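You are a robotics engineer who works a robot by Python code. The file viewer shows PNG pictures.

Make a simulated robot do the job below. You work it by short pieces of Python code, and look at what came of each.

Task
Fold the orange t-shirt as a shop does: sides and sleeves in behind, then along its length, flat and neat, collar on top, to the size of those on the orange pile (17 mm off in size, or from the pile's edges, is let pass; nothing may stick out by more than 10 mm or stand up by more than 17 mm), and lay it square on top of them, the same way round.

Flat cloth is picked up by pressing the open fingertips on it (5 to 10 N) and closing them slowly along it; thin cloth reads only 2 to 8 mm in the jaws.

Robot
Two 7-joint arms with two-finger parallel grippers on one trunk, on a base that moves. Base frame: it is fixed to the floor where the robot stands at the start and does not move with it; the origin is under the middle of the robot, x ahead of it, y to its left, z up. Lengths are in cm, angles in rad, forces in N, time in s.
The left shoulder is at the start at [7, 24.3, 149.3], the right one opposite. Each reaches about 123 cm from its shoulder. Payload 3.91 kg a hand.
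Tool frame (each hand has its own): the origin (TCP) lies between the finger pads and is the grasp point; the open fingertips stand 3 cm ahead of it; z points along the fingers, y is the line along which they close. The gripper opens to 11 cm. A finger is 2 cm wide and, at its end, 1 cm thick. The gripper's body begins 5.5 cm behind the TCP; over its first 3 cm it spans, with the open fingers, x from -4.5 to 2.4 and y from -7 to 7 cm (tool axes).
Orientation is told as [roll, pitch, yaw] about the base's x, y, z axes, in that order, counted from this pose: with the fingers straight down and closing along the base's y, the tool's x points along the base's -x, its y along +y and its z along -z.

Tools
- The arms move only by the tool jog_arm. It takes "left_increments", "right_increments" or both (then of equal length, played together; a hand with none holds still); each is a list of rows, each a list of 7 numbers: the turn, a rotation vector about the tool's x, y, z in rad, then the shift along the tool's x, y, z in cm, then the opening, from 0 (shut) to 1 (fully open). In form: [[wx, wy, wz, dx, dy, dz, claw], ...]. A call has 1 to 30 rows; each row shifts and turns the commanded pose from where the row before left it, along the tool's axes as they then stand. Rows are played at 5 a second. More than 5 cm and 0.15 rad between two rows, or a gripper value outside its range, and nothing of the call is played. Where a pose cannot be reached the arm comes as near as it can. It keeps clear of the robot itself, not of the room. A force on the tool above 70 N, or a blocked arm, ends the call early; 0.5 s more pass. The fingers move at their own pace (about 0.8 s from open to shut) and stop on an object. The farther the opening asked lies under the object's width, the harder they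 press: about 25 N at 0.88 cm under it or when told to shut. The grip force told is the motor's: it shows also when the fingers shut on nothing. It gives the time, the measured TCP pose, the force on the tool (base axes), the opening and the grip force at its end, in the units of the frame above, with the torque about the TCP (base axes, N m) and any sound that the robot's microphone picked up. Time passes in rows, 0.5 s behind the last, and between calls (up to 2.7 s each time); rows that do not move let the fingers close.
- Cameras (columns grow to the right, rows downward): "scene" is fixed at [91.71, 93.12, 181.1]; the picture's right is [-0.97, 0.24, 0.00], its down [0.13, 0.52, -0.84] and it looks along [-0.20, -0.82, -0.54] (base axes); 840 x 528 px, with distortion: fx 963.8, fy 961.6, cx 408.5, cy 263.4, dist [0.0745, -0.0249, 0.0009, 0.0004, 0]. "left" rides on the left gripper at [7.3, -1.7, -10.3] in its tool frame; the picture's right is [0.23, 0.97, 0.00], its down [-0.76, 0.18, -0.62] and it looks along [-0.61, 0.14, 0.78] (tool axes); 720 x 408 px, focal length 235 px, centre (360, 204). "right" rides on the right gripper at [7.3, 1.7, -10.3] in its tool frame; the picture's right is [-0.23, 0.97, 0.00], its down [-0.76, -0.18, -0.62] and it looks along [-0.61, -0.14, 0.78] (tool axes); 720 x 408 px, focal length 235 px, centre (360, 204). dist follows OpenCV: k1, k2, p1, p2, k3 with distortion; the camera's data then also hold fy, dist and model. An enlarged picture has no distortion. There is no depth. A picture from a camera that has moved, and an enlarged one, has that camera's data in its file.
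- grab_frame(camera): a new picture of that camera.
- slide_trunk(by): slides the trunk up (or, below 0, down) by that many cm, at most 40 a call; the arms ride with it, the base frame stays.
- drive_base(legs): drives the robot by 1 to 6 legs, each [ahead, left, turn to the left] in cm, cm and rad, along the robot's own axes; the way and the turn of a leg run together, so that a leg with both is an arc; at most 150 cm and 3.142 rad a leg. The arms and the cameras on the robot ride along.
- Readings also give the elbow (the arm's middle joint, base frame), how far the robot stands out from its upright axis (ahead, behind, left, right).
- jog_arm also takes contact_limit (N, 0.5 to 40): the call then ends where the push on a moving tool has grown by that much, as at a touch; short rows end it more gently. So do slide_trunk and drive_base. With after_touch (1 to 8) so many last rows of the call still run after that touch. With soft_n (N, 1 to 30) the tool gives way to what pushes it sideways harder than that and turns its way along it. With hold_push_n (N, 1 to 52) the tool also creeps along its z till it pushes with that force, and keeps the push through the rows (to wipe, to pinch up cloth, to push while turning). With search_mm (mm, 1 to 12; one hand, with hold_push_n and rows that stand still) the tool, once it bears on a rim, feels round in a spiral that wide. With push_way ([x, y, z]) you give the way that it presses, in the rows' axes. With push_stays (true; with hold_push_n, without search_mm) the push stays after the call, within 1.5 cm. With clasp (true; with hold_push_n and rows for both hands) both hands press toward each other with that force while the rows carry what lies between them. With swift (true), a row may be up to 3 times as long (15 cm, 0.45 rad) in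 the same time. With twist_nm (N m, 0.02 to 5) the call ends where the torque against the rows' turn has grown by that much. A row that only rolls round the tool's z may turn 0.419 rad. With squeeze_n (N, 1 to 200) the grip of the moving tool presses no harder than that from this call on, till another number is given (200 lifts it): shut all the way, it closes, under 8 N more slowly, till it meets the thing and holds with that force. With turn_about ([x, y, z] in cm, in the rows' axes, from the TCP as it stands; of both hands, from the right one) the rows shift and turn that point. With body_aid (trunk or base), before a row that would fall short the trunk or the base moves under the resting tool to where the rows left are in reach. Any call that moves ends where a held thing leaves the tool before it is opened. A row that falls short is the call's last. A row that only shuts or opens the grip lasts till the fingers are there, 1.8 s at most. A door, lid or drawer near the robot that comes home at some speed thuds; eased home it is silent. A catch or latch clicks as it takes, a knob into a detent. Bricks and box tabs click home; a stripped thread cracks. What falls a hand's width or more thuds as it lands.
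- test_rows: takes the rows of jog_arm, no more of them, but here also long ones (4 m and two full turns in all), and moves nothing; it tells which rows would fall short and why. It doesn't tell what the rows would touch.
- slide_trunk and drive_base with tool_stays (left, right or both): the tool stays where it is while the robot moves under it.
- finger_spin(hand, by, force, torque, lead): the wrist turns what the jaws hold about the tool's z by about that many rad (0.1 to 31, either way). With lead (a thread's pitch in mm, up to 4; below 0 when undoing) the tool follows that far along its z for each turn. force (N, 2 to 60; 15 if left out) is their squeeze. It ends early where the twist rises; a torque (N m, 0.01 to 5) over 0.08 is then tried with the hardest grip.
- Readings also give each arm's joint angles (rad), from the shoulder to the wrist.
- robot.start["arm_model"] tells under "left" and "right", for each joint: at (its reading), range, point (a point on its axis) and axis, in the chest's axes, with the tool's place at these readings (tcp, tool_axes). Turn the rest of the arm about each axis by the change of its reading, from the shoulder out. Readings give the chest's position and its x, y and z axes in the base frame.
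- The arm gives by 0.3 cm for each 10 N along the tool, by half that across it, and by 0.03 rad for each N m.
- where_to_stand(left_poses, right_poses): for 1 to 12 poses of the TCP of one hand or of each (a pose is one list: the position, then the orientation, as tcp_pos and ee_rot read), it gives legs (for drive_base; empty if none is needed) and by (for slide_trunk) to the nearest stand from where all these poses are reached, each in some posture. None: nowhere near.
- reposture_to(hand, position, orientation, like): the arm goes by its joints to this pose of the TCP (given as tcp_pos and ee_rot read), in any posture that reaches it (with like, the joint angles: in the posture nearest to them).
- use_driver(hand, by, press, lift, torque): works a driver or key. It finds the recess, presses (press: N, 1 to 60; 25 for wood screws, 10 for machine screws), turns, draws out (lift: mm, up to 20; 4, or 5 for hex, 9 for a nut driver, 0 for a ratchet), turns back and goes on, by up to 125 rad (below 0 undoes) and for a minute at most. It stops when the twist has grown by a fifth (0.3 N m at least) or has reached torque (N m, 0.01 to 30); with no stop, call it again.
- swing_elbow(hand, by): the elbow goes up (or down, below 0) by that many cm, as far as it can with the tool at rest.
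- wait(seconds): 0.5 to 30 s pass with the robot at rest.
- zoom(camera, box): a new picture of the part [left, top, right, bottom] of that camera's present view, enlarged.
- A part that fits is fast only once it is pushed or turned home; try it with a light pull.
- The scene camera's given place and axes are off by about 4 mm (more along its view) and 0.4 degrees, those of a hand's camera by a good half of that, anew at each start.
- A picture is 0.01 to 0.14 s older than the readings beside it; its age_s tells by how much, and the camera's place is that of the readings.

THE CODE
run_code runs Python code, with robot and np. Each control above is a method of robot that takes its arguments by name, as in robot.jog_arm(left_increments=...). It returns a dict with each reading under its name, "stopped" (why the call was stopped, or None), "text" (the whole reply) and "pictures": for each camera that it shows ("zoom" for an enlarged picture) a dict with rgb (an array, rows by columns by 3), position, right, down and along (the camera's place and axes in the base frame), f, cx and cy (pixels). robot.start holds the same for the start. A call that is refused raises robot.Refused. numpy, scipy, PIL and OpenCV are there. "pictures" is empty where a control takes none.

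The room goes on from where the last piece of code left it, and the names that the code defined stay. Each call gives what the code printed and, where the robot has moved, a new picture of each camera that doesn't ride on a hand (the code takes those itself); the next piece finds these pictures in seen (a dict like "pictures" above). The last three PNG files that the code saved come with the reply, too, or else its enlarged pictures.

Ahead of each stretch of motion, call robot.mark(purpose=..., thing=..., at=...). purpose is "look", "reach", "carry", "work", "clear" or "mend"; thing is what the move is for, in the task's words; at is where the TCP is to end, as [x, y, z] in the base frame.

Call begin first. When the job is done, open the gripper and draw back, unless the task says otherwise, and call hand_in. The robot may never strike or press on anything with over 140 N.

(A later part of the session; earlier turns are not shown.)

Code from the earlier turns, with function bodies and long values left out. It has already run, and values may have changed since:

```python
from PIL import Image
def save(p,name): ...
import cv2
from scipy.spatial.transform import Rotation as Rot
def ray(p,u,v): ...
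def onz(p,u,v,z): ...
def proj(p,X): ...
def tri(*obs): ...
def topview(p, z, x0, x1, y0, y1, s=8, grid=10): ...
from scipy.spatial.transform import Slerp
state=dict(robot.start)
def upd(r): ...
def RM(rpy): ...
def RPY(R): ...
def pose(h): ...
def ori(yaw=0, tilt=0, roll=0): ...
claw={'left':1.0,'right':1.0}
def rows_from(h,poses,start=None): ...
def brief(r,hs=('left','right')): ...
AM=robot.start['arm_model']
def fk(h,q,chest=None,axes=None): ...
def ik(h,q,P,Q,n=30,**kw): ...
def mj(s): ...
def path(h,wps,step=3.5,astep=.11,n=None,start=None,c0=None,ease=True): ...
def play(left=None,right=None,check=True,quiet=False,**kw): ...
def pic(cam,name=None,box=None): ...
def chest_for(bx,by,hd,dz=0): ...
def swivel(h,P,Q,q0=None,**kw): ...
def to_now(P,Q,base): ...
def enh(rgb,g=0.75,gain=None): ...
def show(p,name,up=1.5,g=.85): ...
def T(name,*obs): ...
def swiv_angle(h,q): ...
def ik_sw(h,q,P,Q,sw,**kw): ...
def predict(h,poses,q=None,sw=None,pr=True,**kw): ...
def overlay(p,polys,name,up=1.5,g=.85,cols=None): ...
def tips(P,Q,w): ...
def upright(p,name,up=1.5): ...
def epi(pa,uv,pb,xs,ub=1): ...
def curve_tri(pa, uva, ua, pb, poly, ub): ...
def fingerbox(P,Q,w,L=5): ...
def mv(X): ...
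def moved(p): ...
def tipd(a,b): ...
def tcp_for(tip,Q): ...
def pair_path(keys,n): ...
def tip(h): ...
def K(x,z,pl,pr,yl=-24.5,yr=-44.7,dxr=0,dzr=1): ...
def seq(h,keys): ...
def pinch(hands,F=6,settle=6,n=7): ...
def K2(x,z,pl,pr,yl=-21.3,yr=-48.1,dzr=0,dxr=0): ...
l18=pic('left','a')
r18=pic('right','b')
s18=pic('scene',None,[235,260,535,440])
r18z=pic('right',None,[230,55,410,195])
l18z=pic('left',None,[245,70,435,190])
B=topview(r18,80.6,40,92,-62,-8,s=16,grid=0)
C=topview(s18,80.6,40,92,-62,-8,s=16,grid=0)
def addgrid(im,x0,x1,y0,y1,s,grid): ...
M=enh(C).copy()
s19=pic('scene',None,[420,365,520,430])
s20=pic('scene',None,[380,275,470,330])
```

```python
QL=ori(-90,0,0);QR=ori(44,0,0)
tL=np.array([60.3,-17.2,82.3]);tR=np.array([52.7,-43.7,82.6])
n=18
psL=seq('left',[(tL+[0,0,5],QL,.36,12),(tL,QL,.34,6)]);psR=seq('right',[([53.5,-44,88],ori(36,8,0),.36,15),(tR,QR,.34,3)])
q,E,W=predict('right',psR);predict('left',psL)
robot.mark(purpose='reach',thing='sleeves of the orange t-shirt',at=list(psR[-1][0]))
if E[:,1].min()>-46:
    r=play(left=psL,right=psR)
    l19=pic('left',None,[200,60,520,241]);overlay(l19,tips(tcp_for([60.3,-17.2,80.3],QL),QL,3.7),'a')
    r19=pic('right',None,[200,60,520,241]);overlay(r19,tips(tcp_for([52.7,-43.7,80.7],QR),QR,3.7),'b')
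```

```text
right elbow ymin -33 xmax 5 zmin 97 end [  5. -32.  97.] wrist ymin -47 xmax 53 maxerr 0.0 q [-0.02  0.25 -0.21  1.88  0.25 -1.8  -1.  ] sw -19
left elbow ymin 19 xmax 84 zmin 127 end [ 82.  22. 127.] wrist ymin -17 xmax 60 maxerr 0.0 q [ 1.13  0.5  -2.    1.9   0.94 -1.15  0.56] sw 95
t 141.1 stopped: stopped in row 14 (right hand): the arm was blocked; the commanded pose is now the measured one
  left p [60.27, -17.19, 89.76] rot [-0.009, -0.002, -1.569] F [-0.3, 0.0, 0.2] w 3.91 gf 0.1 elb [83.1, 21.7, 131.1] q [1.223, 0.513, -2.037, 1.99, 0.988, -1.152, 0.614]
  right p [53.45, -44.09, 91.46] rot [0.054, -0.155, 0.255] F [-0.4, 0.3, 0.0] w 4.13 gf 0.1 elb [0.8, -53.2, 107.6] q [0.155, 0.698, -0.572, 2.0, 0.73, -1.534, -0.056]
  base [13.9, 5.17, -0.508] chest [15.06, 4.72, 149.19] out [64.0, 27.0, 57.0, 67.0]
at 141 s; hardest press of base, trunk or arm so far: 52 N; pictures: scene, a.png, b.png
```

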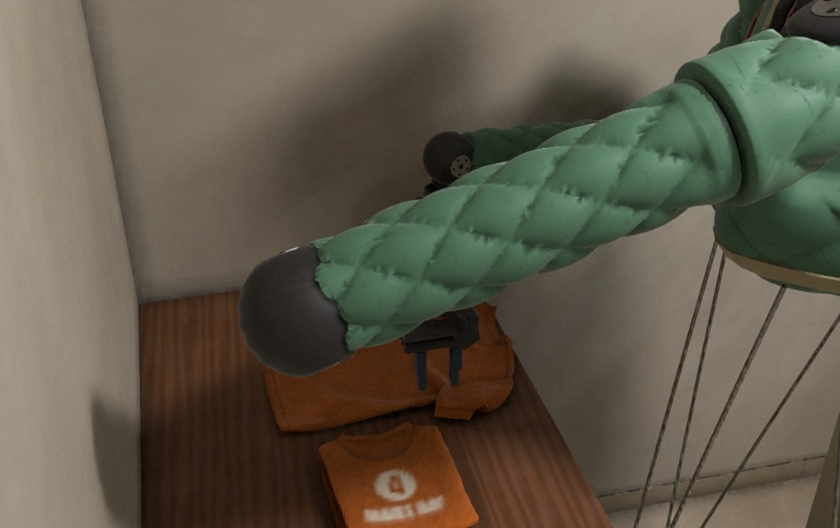

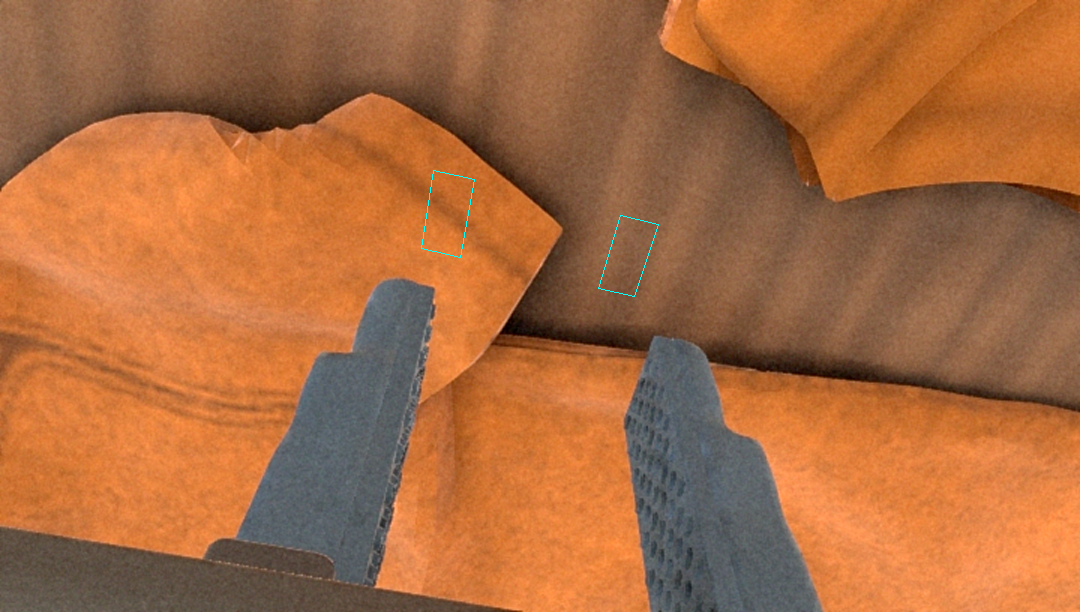

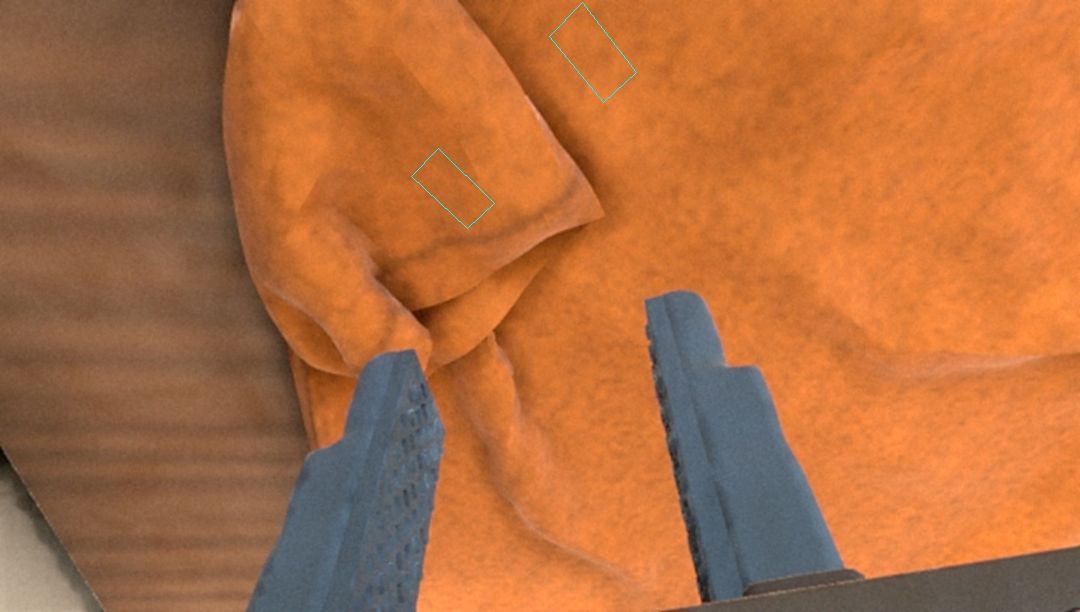

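```python
robot.mark(purpose='mend',thing='right elbow clear of the wall',at=state['right_tcp_pos'])
r=upd(robot.swing_elbow(hand='right',by=-11));brief(r,['right'])
DATA=[([-0.358,0.546,0.333,2.299,0.679,-1.984,0.15],[-0.246,0.576,-0.143,2.286,0.463,-1.433,0.15]),
([-0.265,0.354,-0.012,2.285,0.398,-1.531,-0.068],[0.18,0.213,-0.531,1.864,0.304,-1.813,-0.253]),
([0.18,0.213,-0.531,1.864,0.304,-1.813,-0.253],[0.197,0.19,-0.572,1.7,0.269,-1.749,-0.253]),
([0.197,0.188,-0.571,1.696,0.269,-1.749,-0.25],[0.379,0.014,-0.201,2.29,0.344,-1.435,-0.077]),
([0.379,0.014,-0.201,2.29,0.344,-1.435,-0.077],[0.511,-0.134,-0.082,2.155,0.225,-1.871,1.325]),
([0.511,-0.134,-0.082,2.155,0.225,-1.871,1.325],[0.546,0.44,-0.361,2.033,1.478,-1.723,0.85]),
([0.503,0.297,-0.239,2.035,1.388,-1.883,0.833],[0.297,0.201,-0.276,2.295,0.384,-1.433,1.611]),
([0.297,0.201,-0.276,2.295,0.384,-1.433,1.611],[-0.164,0.433,-0.236,1.979,0.447,-1.164,1.428]),
([-0.164,0.433,-0.236,1.979,0.447,-1.164,1.428],[0.021,0.45,-0.264,2.077,0.476,-1.689,1.531]),
([0.021,0.45,-0.264,2.077,0.476,-1.689,1.531],[0.119,0.405,-0.374,1.812,0.426,-1.785,1.536]),
([0.108,0.4,-0.379,1.772,0.41,-1.738,1.524],[-0.047,0.478,-0.23,2.033,0.492,-1.566,1.478]),
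([-0.079,0.286,-0.08,2.033,0.367,-1.655,1.286],[0.475,0.031,-0.106,1.883,0.403,-1.365,1.318]),
([0.475,0.031,-0.106,1.883,0.403,-1.365,1.318],[-0.154,0.23,-0.005,2.039,0.476,-1.278,1.18]),
([-0.154,0.23,-0.005,2.039,0.476,-1.278,1.18],[-0.297,0.281,0.038,1.997,0.503,-1.215,1.117]),
([-0.297,0.281,0.038,1.997,0.503,-1.215,1.117],[-0.002,0.267,-0.131,2.058,0.347,-1.759,1.346]),
([-0.002,0.267,-0.131,2.058,0.347,-1.759,1.346],[0.155,0.698,-0.572,2.0,0.73,-1.534,-0.056])]
def track(h,q,poses,w=np.ones(7),**kw):
    q=np.array(q,float);rg=np.array(AM[h]['range']);out=[];Wi=np.diag(1/np.array(w,float))
    for P,Q in poses:
        for _ in range(4):
            p,Tm,pts,axs=fk(h,q,**kw)
            e=np.r_[(np.array(P)-p),30*Rot.from_matrix(Q@Tm.T).as_rotvec()]
            J=np.array([np.r_[np.cross(a,p-o),30*a] for o,a in zip(pts,axs)]).T
            q=np.clip(q+Wi@J.T@np.linalg.solve(J@Wi@J.T+.5*np.eye(6),e),rg[:,0]+.01,rg[:,1]-.01)
        out.append(q.copy())
    return out
def line(q0,q1,n=14):
    p0,T0,_,_=fk('right',q0);p1,T1,_,_=fk('right',q1);sl=Slerp([0,1],Rot.from_matrix(np.array([T0,T1])))
    return [(p0+(p1-p0)*s,sl(s).as_matrix()) for s in np.arange(1,n+1)/n]
for q0,q1 in DATA:
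    q=track('right',q0,line(q0,q1))[-1]
    print('start %.0f true %.0f minnorm %.0f'%(swiv_angle('right',q0),swiv_angle('right',q1),swiv_angle('right',q)),' q6',q0[5],q1[5])
```

```text
t 143.1 stopped: None
  right p [53.45, -44.14, 91.52] rot [0.054, -0.157, 0.255] F [-0.2, 0.3, 0.5] w 4.13 gf 0.0 elb [4.1, -31.7, 96.6] q [-0.028, 0.25, -0.133, 2.004, 0.387, -1.812, -0.492]
  base [13.9, 5.18, -0.508] chest [15.06, 4.66, 149.14] out [64.0, 27.0, 57.0, 45.0]
start -43 true -41 minnorm -31  q6 -1.984 -1.433
start -27 true -20 minnorm -19  q6 -1.531 -1.813
start -20 true -20 minnorm -20  q6 -1.813 -1.749
start -20 true -5 minnorm -6  q6 -1.749 -1.435
start -5 true 4 minnorm 22  q6 -1.435 -1.871
start 4 true -32 minnorm -13  q6 -1.871 -1.723
start -22 true -16 minnorm -9  q6 -1.883 -1.433
start -16 true -33 minnorm -32  q6 -1.433 -1.164
start -33 true -32 minnorm -33  q6 -1.164 -1.689
start -32 true -32 minnorm -31  q6 -1.689 -1.785
start -32 true -34 minnorm -35  q6 -1.738 -1.566
start -21 true -5 minnorm -5  q6 -1.655 -1.365
start -5 true -18 minnorm -17  q6 -1.365 -1.278
start -18 true -26 minnorm -26  q6 -1.278 -1.215
start -26 true -19 minnorm -18  q6 -1.215 -1.759
start -19 true -52 minnorm -52  q6 -1.759 -1.534
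at 143 s; hardest press of base, trunk or arm so far: 52 N; pictures: scene
```

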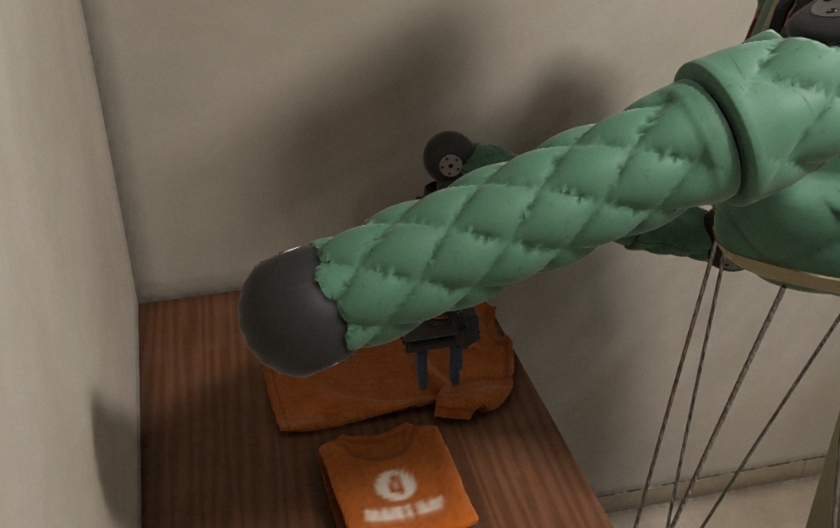

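```python
def track(h,q,poses,lim=1.68,gain=.5,**kw):
    q=np.array(q,float);rg=np.array(AM[h]['range']);out=[]
    for x in poses:
        P,Q=x[0],x[1]
        for it in range(4):
            p,Tm,pts,axs=fk(h,q,**kw)
            e=np.r_[(np.array(P)-p),30*Rot.from_matrix(Q@Tm.T).as_rotvec()]
            J=np.array([np.r_[np.cross(a,p-o),30*a] for o,a in zip(pts,axs)]).T
            dq=J.T@np.linalg.solve(J@J.T+.5*np.eye(6),e)
            if it==1 and abs(q[5])>lim:
                nv=np.linalg.svd(J)[2][-1];g=np.zeros(7);g[5]=-np.sign(q[5])*(abs(q[5])-lim)
                dq+=gain*nv*(nv@g)
            q=np.clip(q+dq,rg[:,0]+.01,rg[:,1]-.01)
        out.append(q.copy())
    return out
for lim,gain in((1.75,3),(1.8,6),(1.8,12),(1.85,15)):
    print(lim,gain,[round(swiv_angle('right',track('right',q0,line(q0,q1),lim,gain)[-1])-swiv_angle('right',q1)) for q0,q1 in DATA])
BODY=np.array([[x,y,z] for x in(-4.5,2.4) for y in(-7,7) for z in(-5.5,-10.5)]+[[10,y,z] for y in(-3.5,3.5) for z in(-8,-13)]+[[x,y,3] for x in(-1,1) for y in (-1,1)])
def predict(h,poses,q=None,pr=True):
    q0=state[h+'_joint angles'] if q is None else q
    qs=track(h,q0,poses,1.8,9);F=[fk(h,x)[2] for x in qs]
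    E=np.array([f[3] for f in F]);W=np.array([np.array(P)-19*Q[:,2] for P,Q,c in poses])
    B=np.concatenate([np.array(P)+np.vstack([BODY[:-4],BODY[-4:]*[1,1+c*5.5,1]])@Q.T for P,Q,c in poses])
    Bb=np.concatenate([np.array(P)+BODY[:-4]@Q.T for P,Q,c in poses])
    ok=E[:,1].min()>-47.5 and E[:,0].max()<93 and W[:,1].min()>-53.5 and W[:,0].max()<98 and B[:,1].min()>-59.3 and B[:,0].max()<103 and Bb[:,2].min()>81.5
    if pr or not ok: print(h,'OK' if ok else 'RISK','elbow ymin %.0f xmax %.0f zmin %.0f'%(E[:,1].min(),E[:,0].max(),E[:,2].min()),'end',E[-1].round(),'wrist ymin %.0f'%W[:,1].min(),'hand ymin %.1f body zmin %.1f'%(B[:,1].min(),Bb[:,2].min()),'q6 %.2f'%min(x[5] for x in qs),'q',qs[-1].round(2))
    return qs[-1],E,ok
def handgap(a,b):
    n=max(len(a),len(b));a=a+[a[-1]]*(n-len(a));b=b+[b[-1]]*(n-len(b))
    S=np.array([[-1,y,-8,3.8] for y in(-4,0,4)]+[[0,0,-13,4.5],[0,0,-19,5.6],[7.5,0,-10.5,2.8],[0,0,-2,1.8],[0,0,2,1.5]])
    g=1e9
    for (P,Q,_),(P2,Q2,_) in zip(a,b):
        A=np.array(P)+S[:,:3]@Q.T;B=np.array(P2)+S[:,:3]@Q2.T
        g=min(g,(np.linalg.norm(A[:,None]-B[None],axis=2)-S[:,3][:,None]-S[:,3][None]).min())
    return g
_play=play
def play(left=None,right=None,force=False,**kw):
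    ok=True
    for h,ps in(('left',left),('right',right)):
        if ps is not None: ok&=predict(h,ps)[2]
    still=lambda h:[(*pose(h),claw[h])]
    g=handgap(left or still('left'),right or still('right'))
    if g<1: print('hands gap',round(g,1));ok=False
    if not ok and not force: print('NOT PLAYED');return None
    return _play(left=left,right=right,**kw)
claw['left']=3.91/11;claw['right']=4.13/11
psR=seq('right',[([52.9,-43.8,85],ori(38,4,0),.35,5),(tR,QR,.34,3)]);predict('right',psR);
```

```text
1.75 3 [-1, -3, -4, -1, 18, 2, 1, 1, -1, -2, 0, 0, 1, 0, 1, 0]
1.8 6 [-1, 0, 0, -1, 18, 4, 2, 1, -1, 0, 0, 0, 1, 0, 1, 0]
1.8 12 [-11, -1, 0, -1, 18, 1, -4, 1, -1, 0, 0, 0, 1, 0, 1, 0]
1.85 15 [-8, 0, 0, -1, 18, 4, 7, 1, -1, 0, 0, 0, 1, 0, 1, 0]
right OK elbow ymin -39 xmax 4 zmin 97 end [  3. -39.  99.] wrist ymin -46 hand ymin -53.4 body zmin 91.1 q6 -1.80 q [ 0.02  0.39 -0.34  1.88  0.39 -1.75 -0.84]
at 143 s; hardest press of base, trunk or arm so far: 52 N; pictures: none, as the robot has not moved
```

```python
QL=ori(-90,0,0);QR=ori(44,0,0)
psR=seq('right',[([52.8,-43.9,85],ori(38,4,0),.35,5),([52.6,-43.9,81.6],QR,.34,3),([52.6,-43.9,80.75],QR,.34,2)])
psL=seq('left',[([59.9,-17.2,83],QL,.34,6),([59.9,-17.2,81.2],QL,.34,4)])
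robot.mark(purpose='reach',thing='sleeves of the orange t-shirt',at=list(psR[-1][0]))
r=play(left=psL,right=psR)
print(tip('right'))
r19=pic('right',None,[220,80,500,239]);show(r19,'b');l19=pic('left',None,[220,80,500,239]);show(l19,'a')
```

```text
left OK elbow ymin 21 xmax 83 zmin 128 end [ 82.  21. 128.] wrist ymin -17 hand ymin -21.7 body zmin 89.7 q6 -1.14 q [ 1.16  0.47 -2.06  1.88  0.95 -1.1   0.6 ]
right OK elbow ymin -39 xmax 4 zmin 97 end [  3. -38.  99.] wrist ymin -46 hand ymin -53.5 body zmin 89.2 q6 -1.80 q [ 0.02  0.39 -0.35  1.85  0.38 -1.72 -0.85]
t 146.2 stopped: None
  left p [59.86, -17.27, 84.28] rot [0.0, -0.002, -1.569] F [-0.3, -0.3, 0.0] w 3.91 gf 0.1 elb [81.8, 20.7, 127.9] q [1.162, 0.482, -2.063, 1.908, 0.929, -1.108, 0.616]
  right p [52.52, -43.96, 83.84] rot [0.0, -0.002, 0.765] F [0.1, 0.3, 0.6] w 3.84 gf 0.0 elb [2.3, -38.5, 98.9] q [0.007, 0.396, -0.346, 1.874, 0.377, -1.723, -0.84]
  base [13.9, 5.18, -0.508] chest [15.03, 4.61, 149.12] out [64.0, 27.0, 55.0, 53.0]
[ 52.52432829 -43.95584478  80.840006  ]
at 146 s; hardest press of base, trunk or arm so far: 52 N; pictures: scene, b.png, a.png
```

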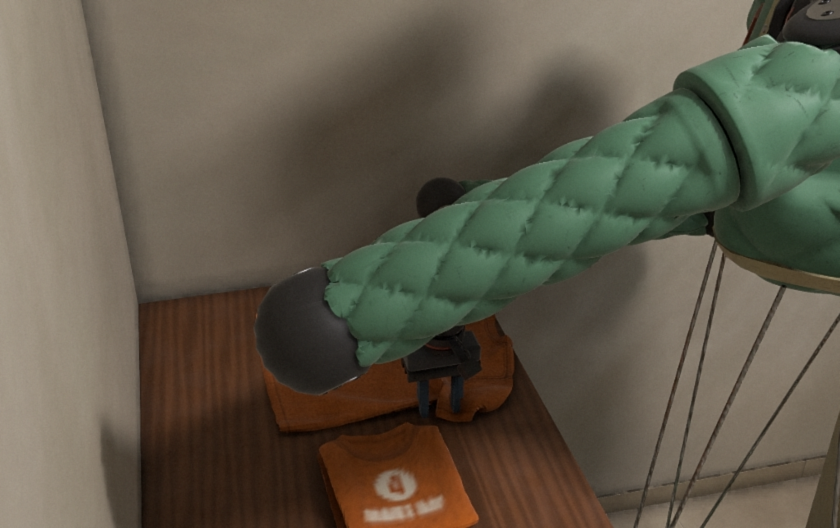

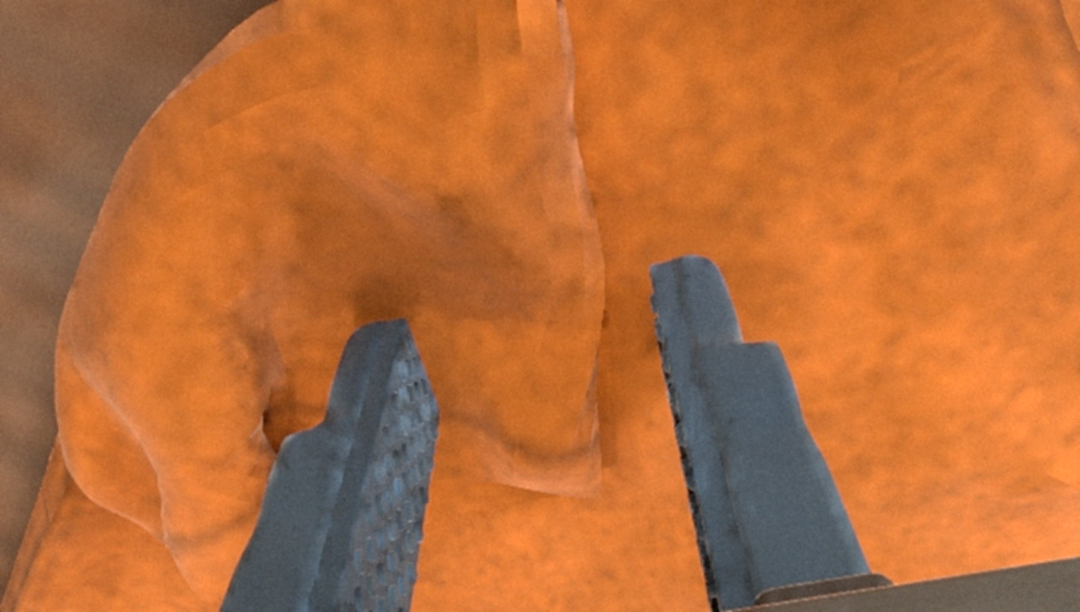

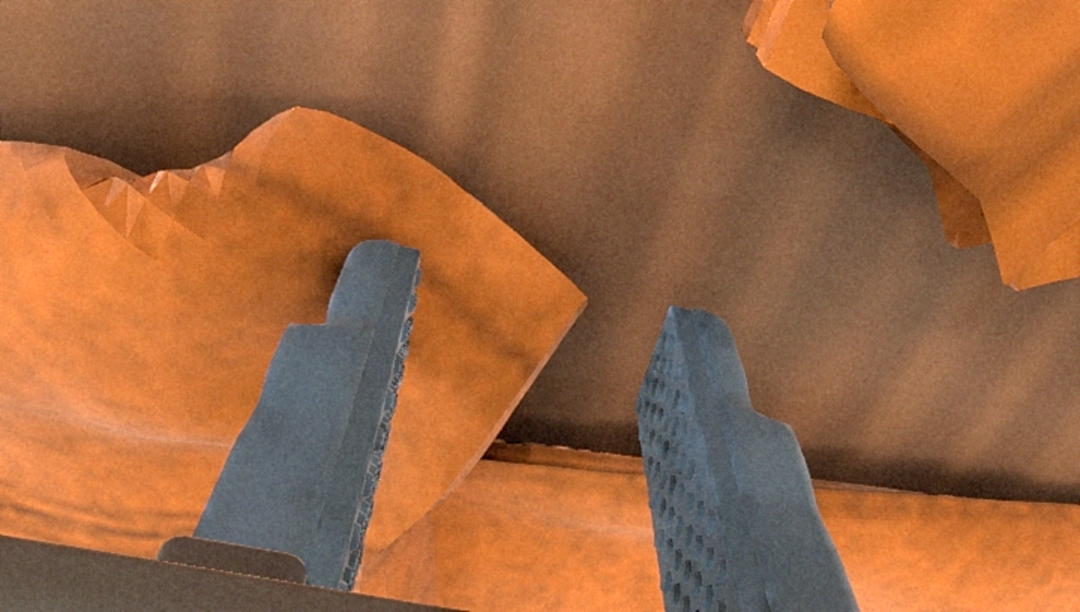

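```python
robot.mark(purpose='work',thing='pinch the sleeves of the orange t-shirt',at=[52.5,-43.9,83.55])
psR=seq('right',[([52.55,-43.93,80.52],None,None,2),(None,None,0,7),(None,None,0,3)])
r=play(right=psR);print(tip('right'))
r=pinch(['left'],F=5,settle=5,n=6)
r19=pic('right',None,[220,80,500,239]);show(r19,'b');l19=pic('left',None,[220,80,500,239]);show(l19,'a');brief(r,['right'])
```

```text
right OK elbow ymin -38 xmax 3 zmin 99 end [  3. -38.  99.] wrist ymin -44 hand ymin -53.4 body zmin 89.0 q6 -1.71 q [ 0.02  0.39 -0.35  1.85  0.38 -1.71 -0.85]
t 149.3 stopped: None
  right p [52.5, -43.89, 83.57] rot [-0.005, -0.003, 0.765] F [0.2, -0.7, 3.2] w 0.34 gf 25.1 elb [2.2, -38.5, 98.9] q [0.005, 0.396, -0.347, 1.873, 0.374, -1.712, -0.84]
  base [13.9, 5.18, -0.508] chest [15.02, 4.63, 149.12] out [63.0, 27.0, 55.0, 53.0]
[ 52.51688036 -43.89458794  80.570051  ]
t 158.0 stopped: None
  left p [59.81, -17.29, 83.23] rot [-0.004, 0.0, -1.567] F [-0.4, -0.3, 5.4] w 0.29 gf 11.8 elb [81.5, 20.6, 127.2] q [1.147, 0.476, -2.061, 1.887, 0.925, -1.101, 0.607]
  base [13.9, 5.18, -0.508] chest [14.98, 4.65, 149.13] out [63.0, 27.0, 55.0, 53.0]
[array([ 59.8 , -17.29,  80.23])]
t 158.0 stopped: None
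  right p [52.49, -43.89, 83.57] rot [-0.005, -0.003, 0.765] F [0.1, -0.6, 3.0] w 0.34 gf 24.8 elb [2.2, -38.5, 98.9] q [0.005, 0.396, -0.347, 1.873, 0.374, -1.712, -0.84]
  base [13.9, 5.18, -0.508] chest [14.98, 4.65, 149.13] out [63.0, 27.0, 55.0, 53.0]
at 158 s; hardest press of base, trunk or arm so far: 52 N; pictures: scene, b.png, a.png
```

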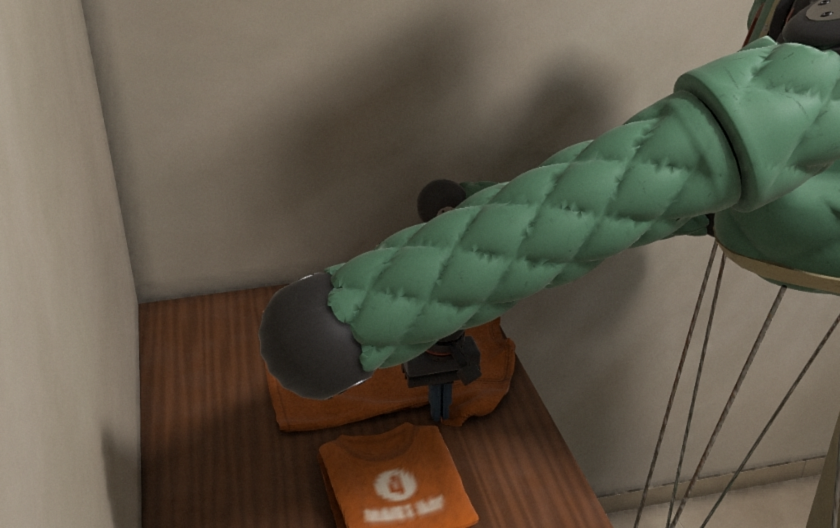

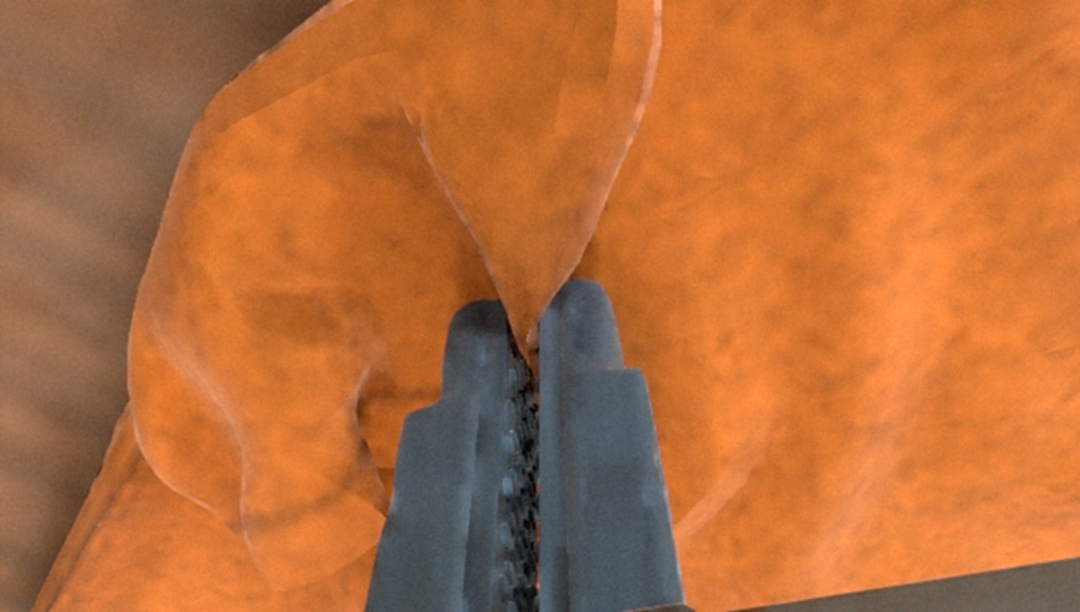

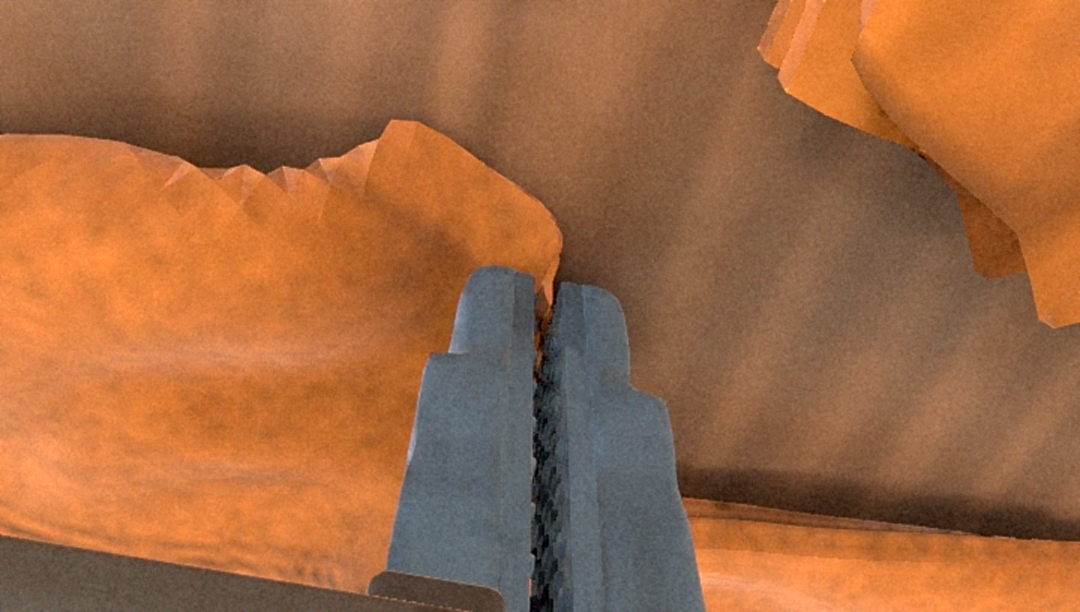

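```python
robot.mark(purpose='work',thing='draw out the sleeves of the orange t-shirt',at=[50,-53,86.5])
psR=seq('right',[([52.3,-44.8,84],ori(25,4),0,4),([51.3,-48.5,87],ori(-20,10),0,7),([50.3,-52.5,85.5],ori(-60,15),0,6)])
psL=seq('left',[([59.8,-17,82],None,0,4),([59.5,-15.5,83.3],ori(-90,-8,0),0,13)])
r=play(left=psL,right=psR)
if r:
    psR=seq('right',[([50,-56,84],ori(-62,20),0,7)]);psL=seq('left',[([59,-12.8,83],ori(-90,-12,0),0,7)])
    r=play(left=psL,right=psR,contact_limit=2.5);print(tip('left'),tip('right'))
    l20=pic('left','a');r20=pic('right','b');s20=pic('scene',None,[235,260,535,440]);show(s20,'c',1.3)
```

```text
left OK elbow ymin 19 xmax 82 zmin 127 end [ 82.  19. 129.] wrist ymin -19 hand ymin -21.8 body zmin 89.1 q6 -1.23 q [ 1.2   0.45 -2.07  1.9   1.06 -1.23  0.58]
right OK elbow ymin -38 xmax 9 zmin 95 end [  9. -17.  95.] wrist ymin -48 hand ymin -57.9 body zmin 89.8 q6 -1.75 q [-0.07 -0.05  0.15  1.96 -0.13 -1.64  0.36]
t 162.3 stopped: None
  left p [59.6, -15.9, 86.1] rot [0.005, 0.143, -1.58] F [-0.2, -0.5, -0.1] w 0.29 gf 11.8 elb [82.2, 19.1, 129.1] q [1.19, 0.456, -2.065, 1.915, 1.042, -1.241, 0.59]
  right p [49.93, -51.81, 88.32] rot [-0.005, -0.255, -1.044] F [0.5, 0.3, 0.1] w 0.31 gf 24.4 elb [8.7, -17.3, 95.1] q [-0.082, -0.047, 0.148, 1.977, -0.133, -1.644, 0.356]
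  base [13.9, 5.18, -0.508] chest [15.06, 4.74, 149.21] out [63.0, 27.0, 54.0, 38.0]
left OK elbow ymin 19 xmax 82 zmin 129 end [ 82.  20. 129.] wrist ymin -18 hand ymin -21.6 body zmin 90.4 q6 -1.28 q [ 1.19  0.46 -2.08  1.91  1.08 -1.28  0.58]
right RISK elbow ymin -18 xmax 9 zmin 95 end [  8. -18.  95.] wrist ymin -49 hand ymin -60.5 body zmin 90.9 q6 -1.62 q [-0.08 -0.03  0.18  1.92 -0.14 -1.51  0.38]
NOT PLAYED
[ 59.61893413 -15.47262211  83.13065838] [ 50.29749066 -52.47167289  85.4170464 ]
at 162 s; hardest press of base, trunk or arm so far: 52 N; pictures: scene, a.png, b.png, c.png
```

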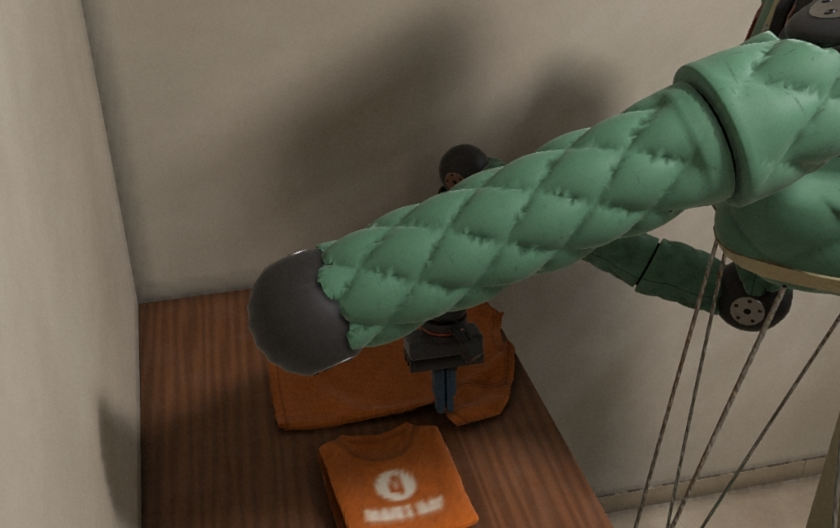

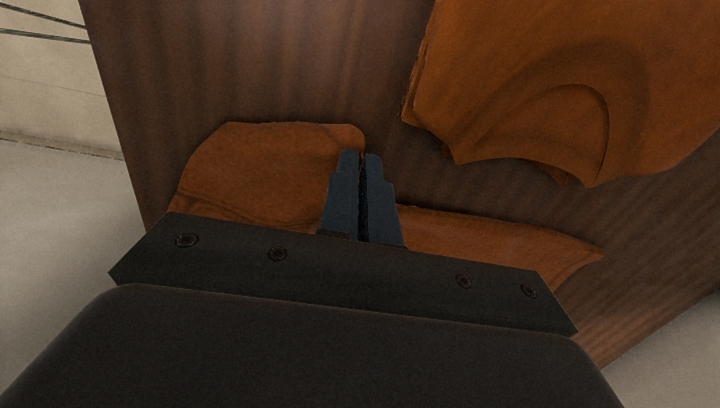

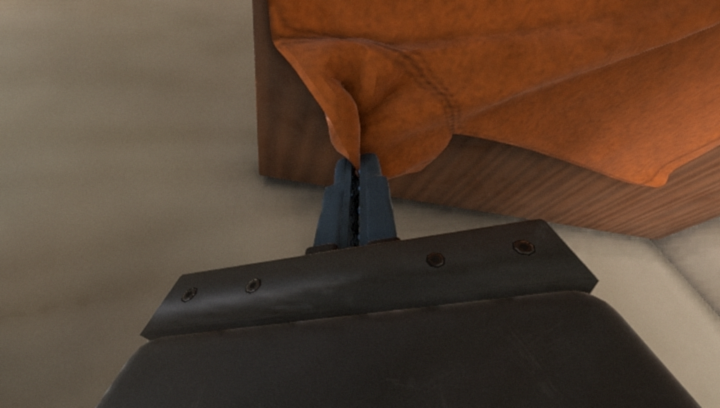

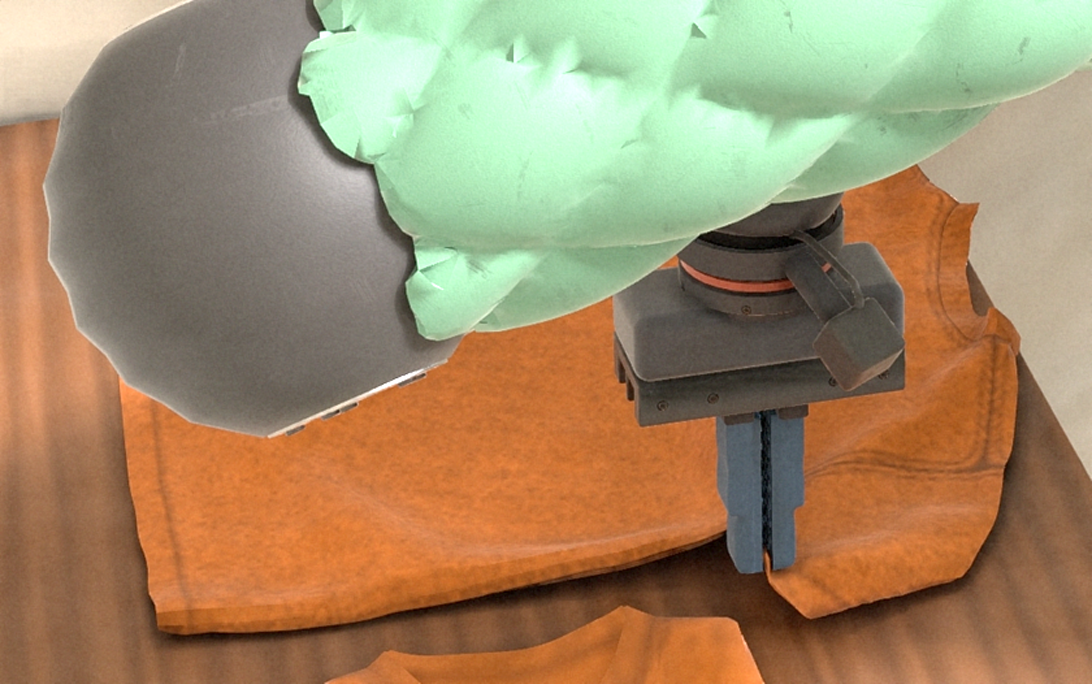

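```python
psR=seq('right',[([50,-56,84],ori(-76,27),0,7)]);psL=seq('left',[([58.7,-12.8,83],ori(-90,-12,0),0,7)])
r=play(left=psL,right=psR,contact_limit=2.5);print(tip('left'),tip('right'))
l20=pic('left','a');r20=pic('right','b');s20=pic('scene',None,[235,260,535,440]);show(s20,'c',1.3)
```

```text
left OK elbow ymin 19 xmax 82 zmin 129 end [ 82.  20. 129.] wrist ymin -18 hand ymin -21.6 body zmin 90.4 q6 -1.28 q [ 1.19  0.46 -2.08  1.91  1.08 -1.28  0.59]
right OK elbow ymin -17 xmax 10 zmin 95 end [ 10. -14.  95.] wrist ymin -47 hand ymin -57.9 body zmin 89.3 q6 -1.61 q [-0.09 -0.1   0.17  1.92 -0.35 -1.42  0.6 ]
t 164.4 stopped: None
  left p [58.68, -13.33, 85.9] rot [0.0, 0.208, -1.571] F [-0.7, -1.5, -0.2] w 0.29 gf 11.5 elb [82.2, 19.5, 129.2] q [1.192, 0.464, -2.091, 1.936, 1.068, -1.278, 0.609]
  right p [49.65, -54.6, 86.72] rot [0.004, -0.477, -1.326] F [0.5, 1.3, 0.4] w 0.31 gf 24.9 elb [9.2, -14.0, 95.4] q [-0.105, -0.106, 0.171, 1.941, -0.356, -1.417, 0.604]
  base [13.9, 5.18, -0.508] chest [15.06, 4.79, 149.23] out [64.0, 27.0, 55.0, 39.0]
[ 58.68012618 -12.71048975  82.96466237] [ 49.99545193 -55.93336607  84.05489252]
at 165 s; hardest press of base, trunk or arm so far: 52 N; pictures: scene, a.png, b.png, c.png
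```

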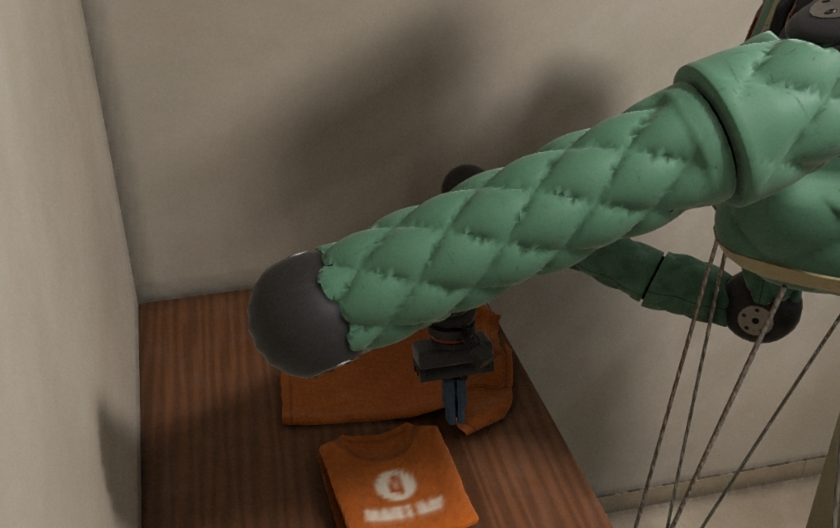

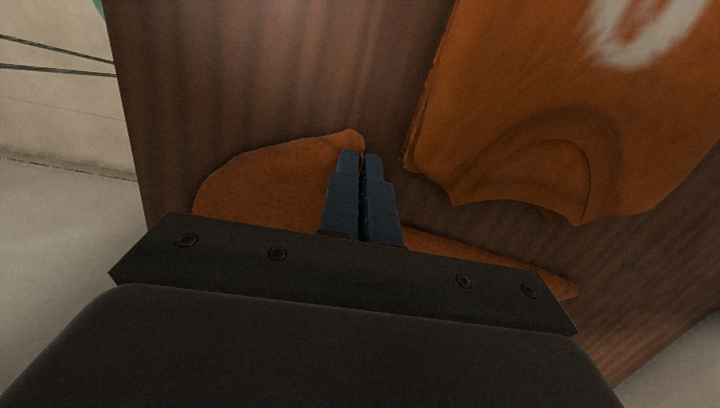

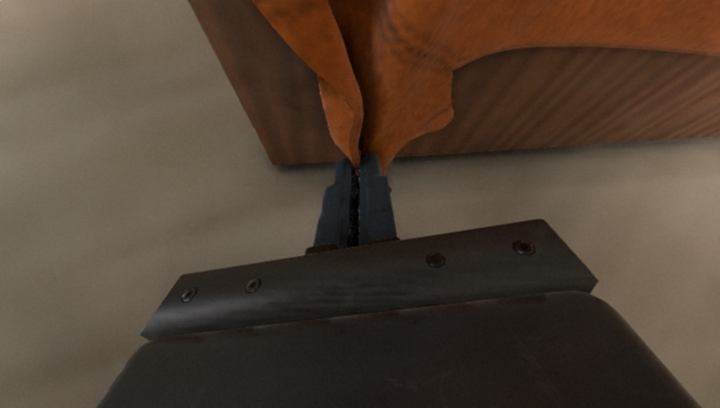

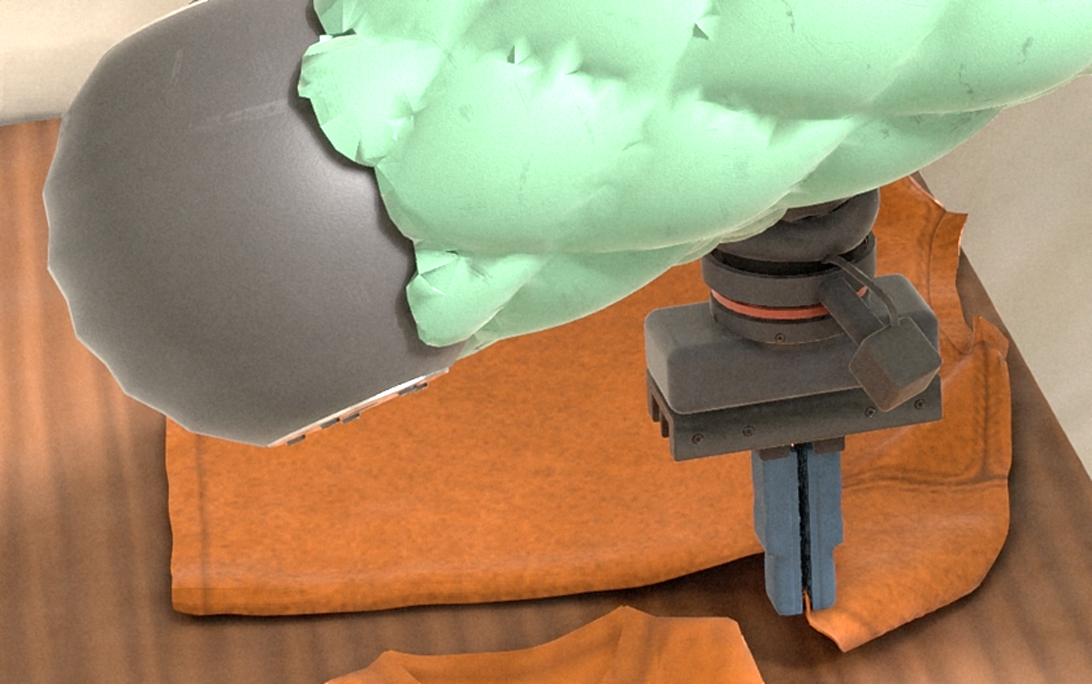

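```python
robot.mark(purpose='work',thing='lay the sleeves flat',at=[60,-14,84])
psR=seq('right',[([51.3,-56.3,81.6],ori(-74,27),0,4),(None,None,0,5)])
psL=seq('left',[([59.7,-14.2,81.0],ori(-90,-5,0),0,4),(None,None,.2,2),([59.9,-14.2,85],None,.25,3)])
r=play(left=psL,right=psR)
robot.mark(purpose='reach',thing='right hem corner of the orange t-shirt',at=[78,-28,104])
psL=path('left',[([62,-15,96],ori(-100,0),.5),([76,-24,108],ori(-130,-8),1)])
r=play(left=psL)
l21=pic('left','a');r21=pic('right','b');s21=pic('scene',None,[235,260,535,440]);show(s21,'c',1.3)
```

```text
left OK elbow ymin 20 xmax 83 zmin 128 end [ 83.  22. 130.] wrist ymin -17 hand ymin -19.9 body zmin 89.1 q6 -1.25 q [ 1.21  0.5  -2.06  1.96  1.02 -1.2   0.59]
right OK elbow ymin -15 xmax 10 zmin 95 end [ 10. -15.  95.] wrist ymin -47 hand ymin -58.4 body zmin 86.9 q6 -1.40 q [-0.08 -0.09  0.17  1.86 -0.34 -1.37  0.6 ]
t 167.6 stopped: None
  left p [59.87, -14.49, 88.14] rot [-0.002, 0.087, -1.569] F [-0.2, -0.1, -0.2] w 2.59 gf 0.1 elb [82.8, 21.9, 130.4] q [1.21, 0.513, -2.061, 1.984, 1.009, -1.21, 0.609]
  right p [50.94, -55.05, 84.23] rot [0.002, -0.468, -1.299] F [0.2, 0.2, 0.2] w 0.31 gf 24.9 elb [9.8, -14.8, 95.3] q [-0.089, -0.098, 0.168, 1.876, -0.34, -1.375, 0.599]
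  base [13.9, 5.18, -0.508] chest [15.08, 4.81, 149.18] out [65.0, 27.0, 57.0, 38.0]
left OK elbow ymin 18 xmax 86 zmin 132 end [ 86.  18. 147.] wrist ymin -26 hand ymin -33.0 body zmin 95.3 q6 -1.29 q [ 1.57  0.47 -2.01  1.85  1.39 -1.29 -0.34]
t 170.8 stopped: None
  left p [75.95, -24.0, 107.87] rot [0.005, 0.138, -2.265] F [-0.5, 0.0, 0.1] w 10.97 gf 0.0 elb [86.0, 18.3, 147.9] q [1.574, 0.482, -2.009, 1.88, 1.374, -1.285, -0.312]
  base [13.9, 5.18, -0.508] chest [15.18, 4.72, 149.15] out [75.0, 27.0, 55.0, 38.0]
at 171 s; hardest press of base, trunk or arm so far: 52 N; pictures: scene, a.png, b.png, c.png
```

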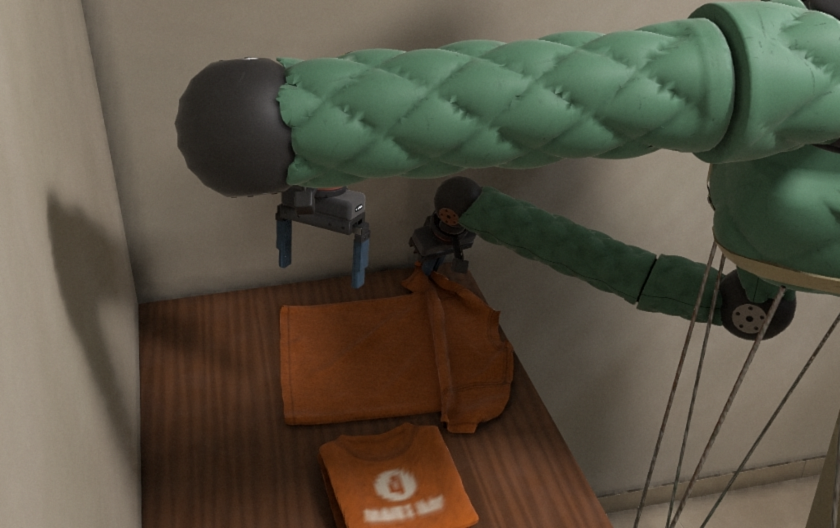

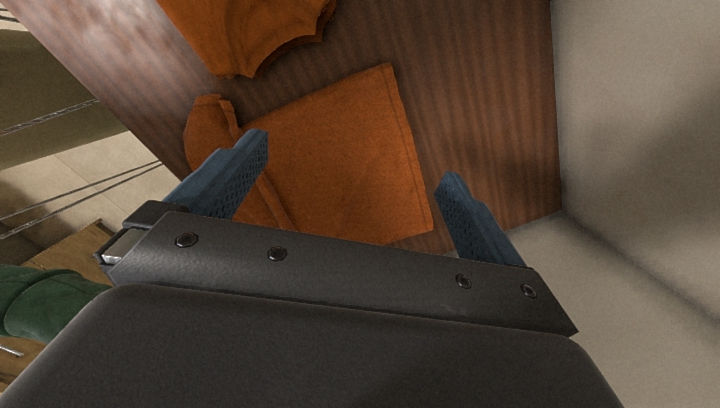

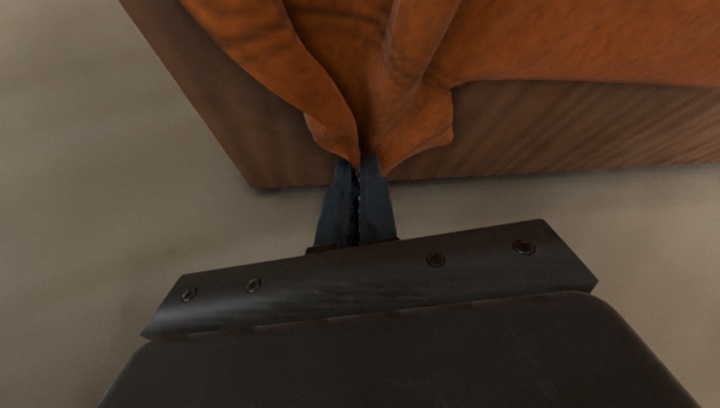

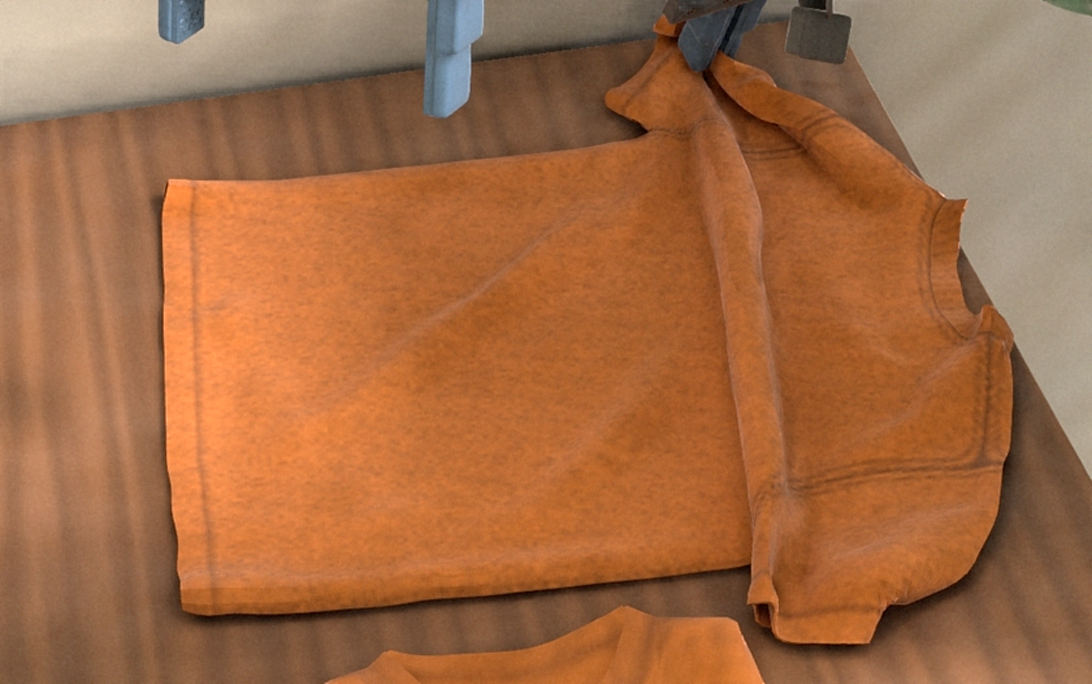

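```python
def tv(p,name,z=80.5,box=(40,92,-62,-8),s=16,grid=2):
    Image.fromarray(addgrid(enh(topview(p,z,*box,s=s,grid=0)),*box,s,grid)).save(name+'.png')
tv(s21,'a')
for n,uv in dict(hemL=(182,608),hemR=(167,181),colR=(966,200),colL=(990,308),shL=(1003,465),shR=(835,115),pitR=(650,135),pitL=(752,565),cuffBlow=(752,605),cuffBfold=(870,642)).items():
    print(n,onz(s21,uv[0]/1.3,uv[1]/1.3,80.5).round(1))
print(onz(l21,391,63,80.5),onz(l21,433,229,80.5))
```

```text
hemL [ 83.3 -20.3  80.5]
hemR [ 79.8 -51.9  80.5]
colR [ 41.7 -40.8  80.5]
colL [ 43.4 -32.1  80.5]
shL [ 46.5 -21.   80.5]
shR [ 45.8 -49.5  80.5]
pitR [ 55.4 -50.   80.5]
pitL [ 59.2 -17.2  80.5]
cuffBlow [ 59.9 -14.8  80.5]
cuffBfold [ 55.7 -11.4  80.5]
[ 83.63302992 -20.92121454  80.5       ] [ 79.94093829 -52.02836608  80.5       ]
at 171 s; hardest press of base, trunk or arm so far: 52 N; pictures: a.png
```

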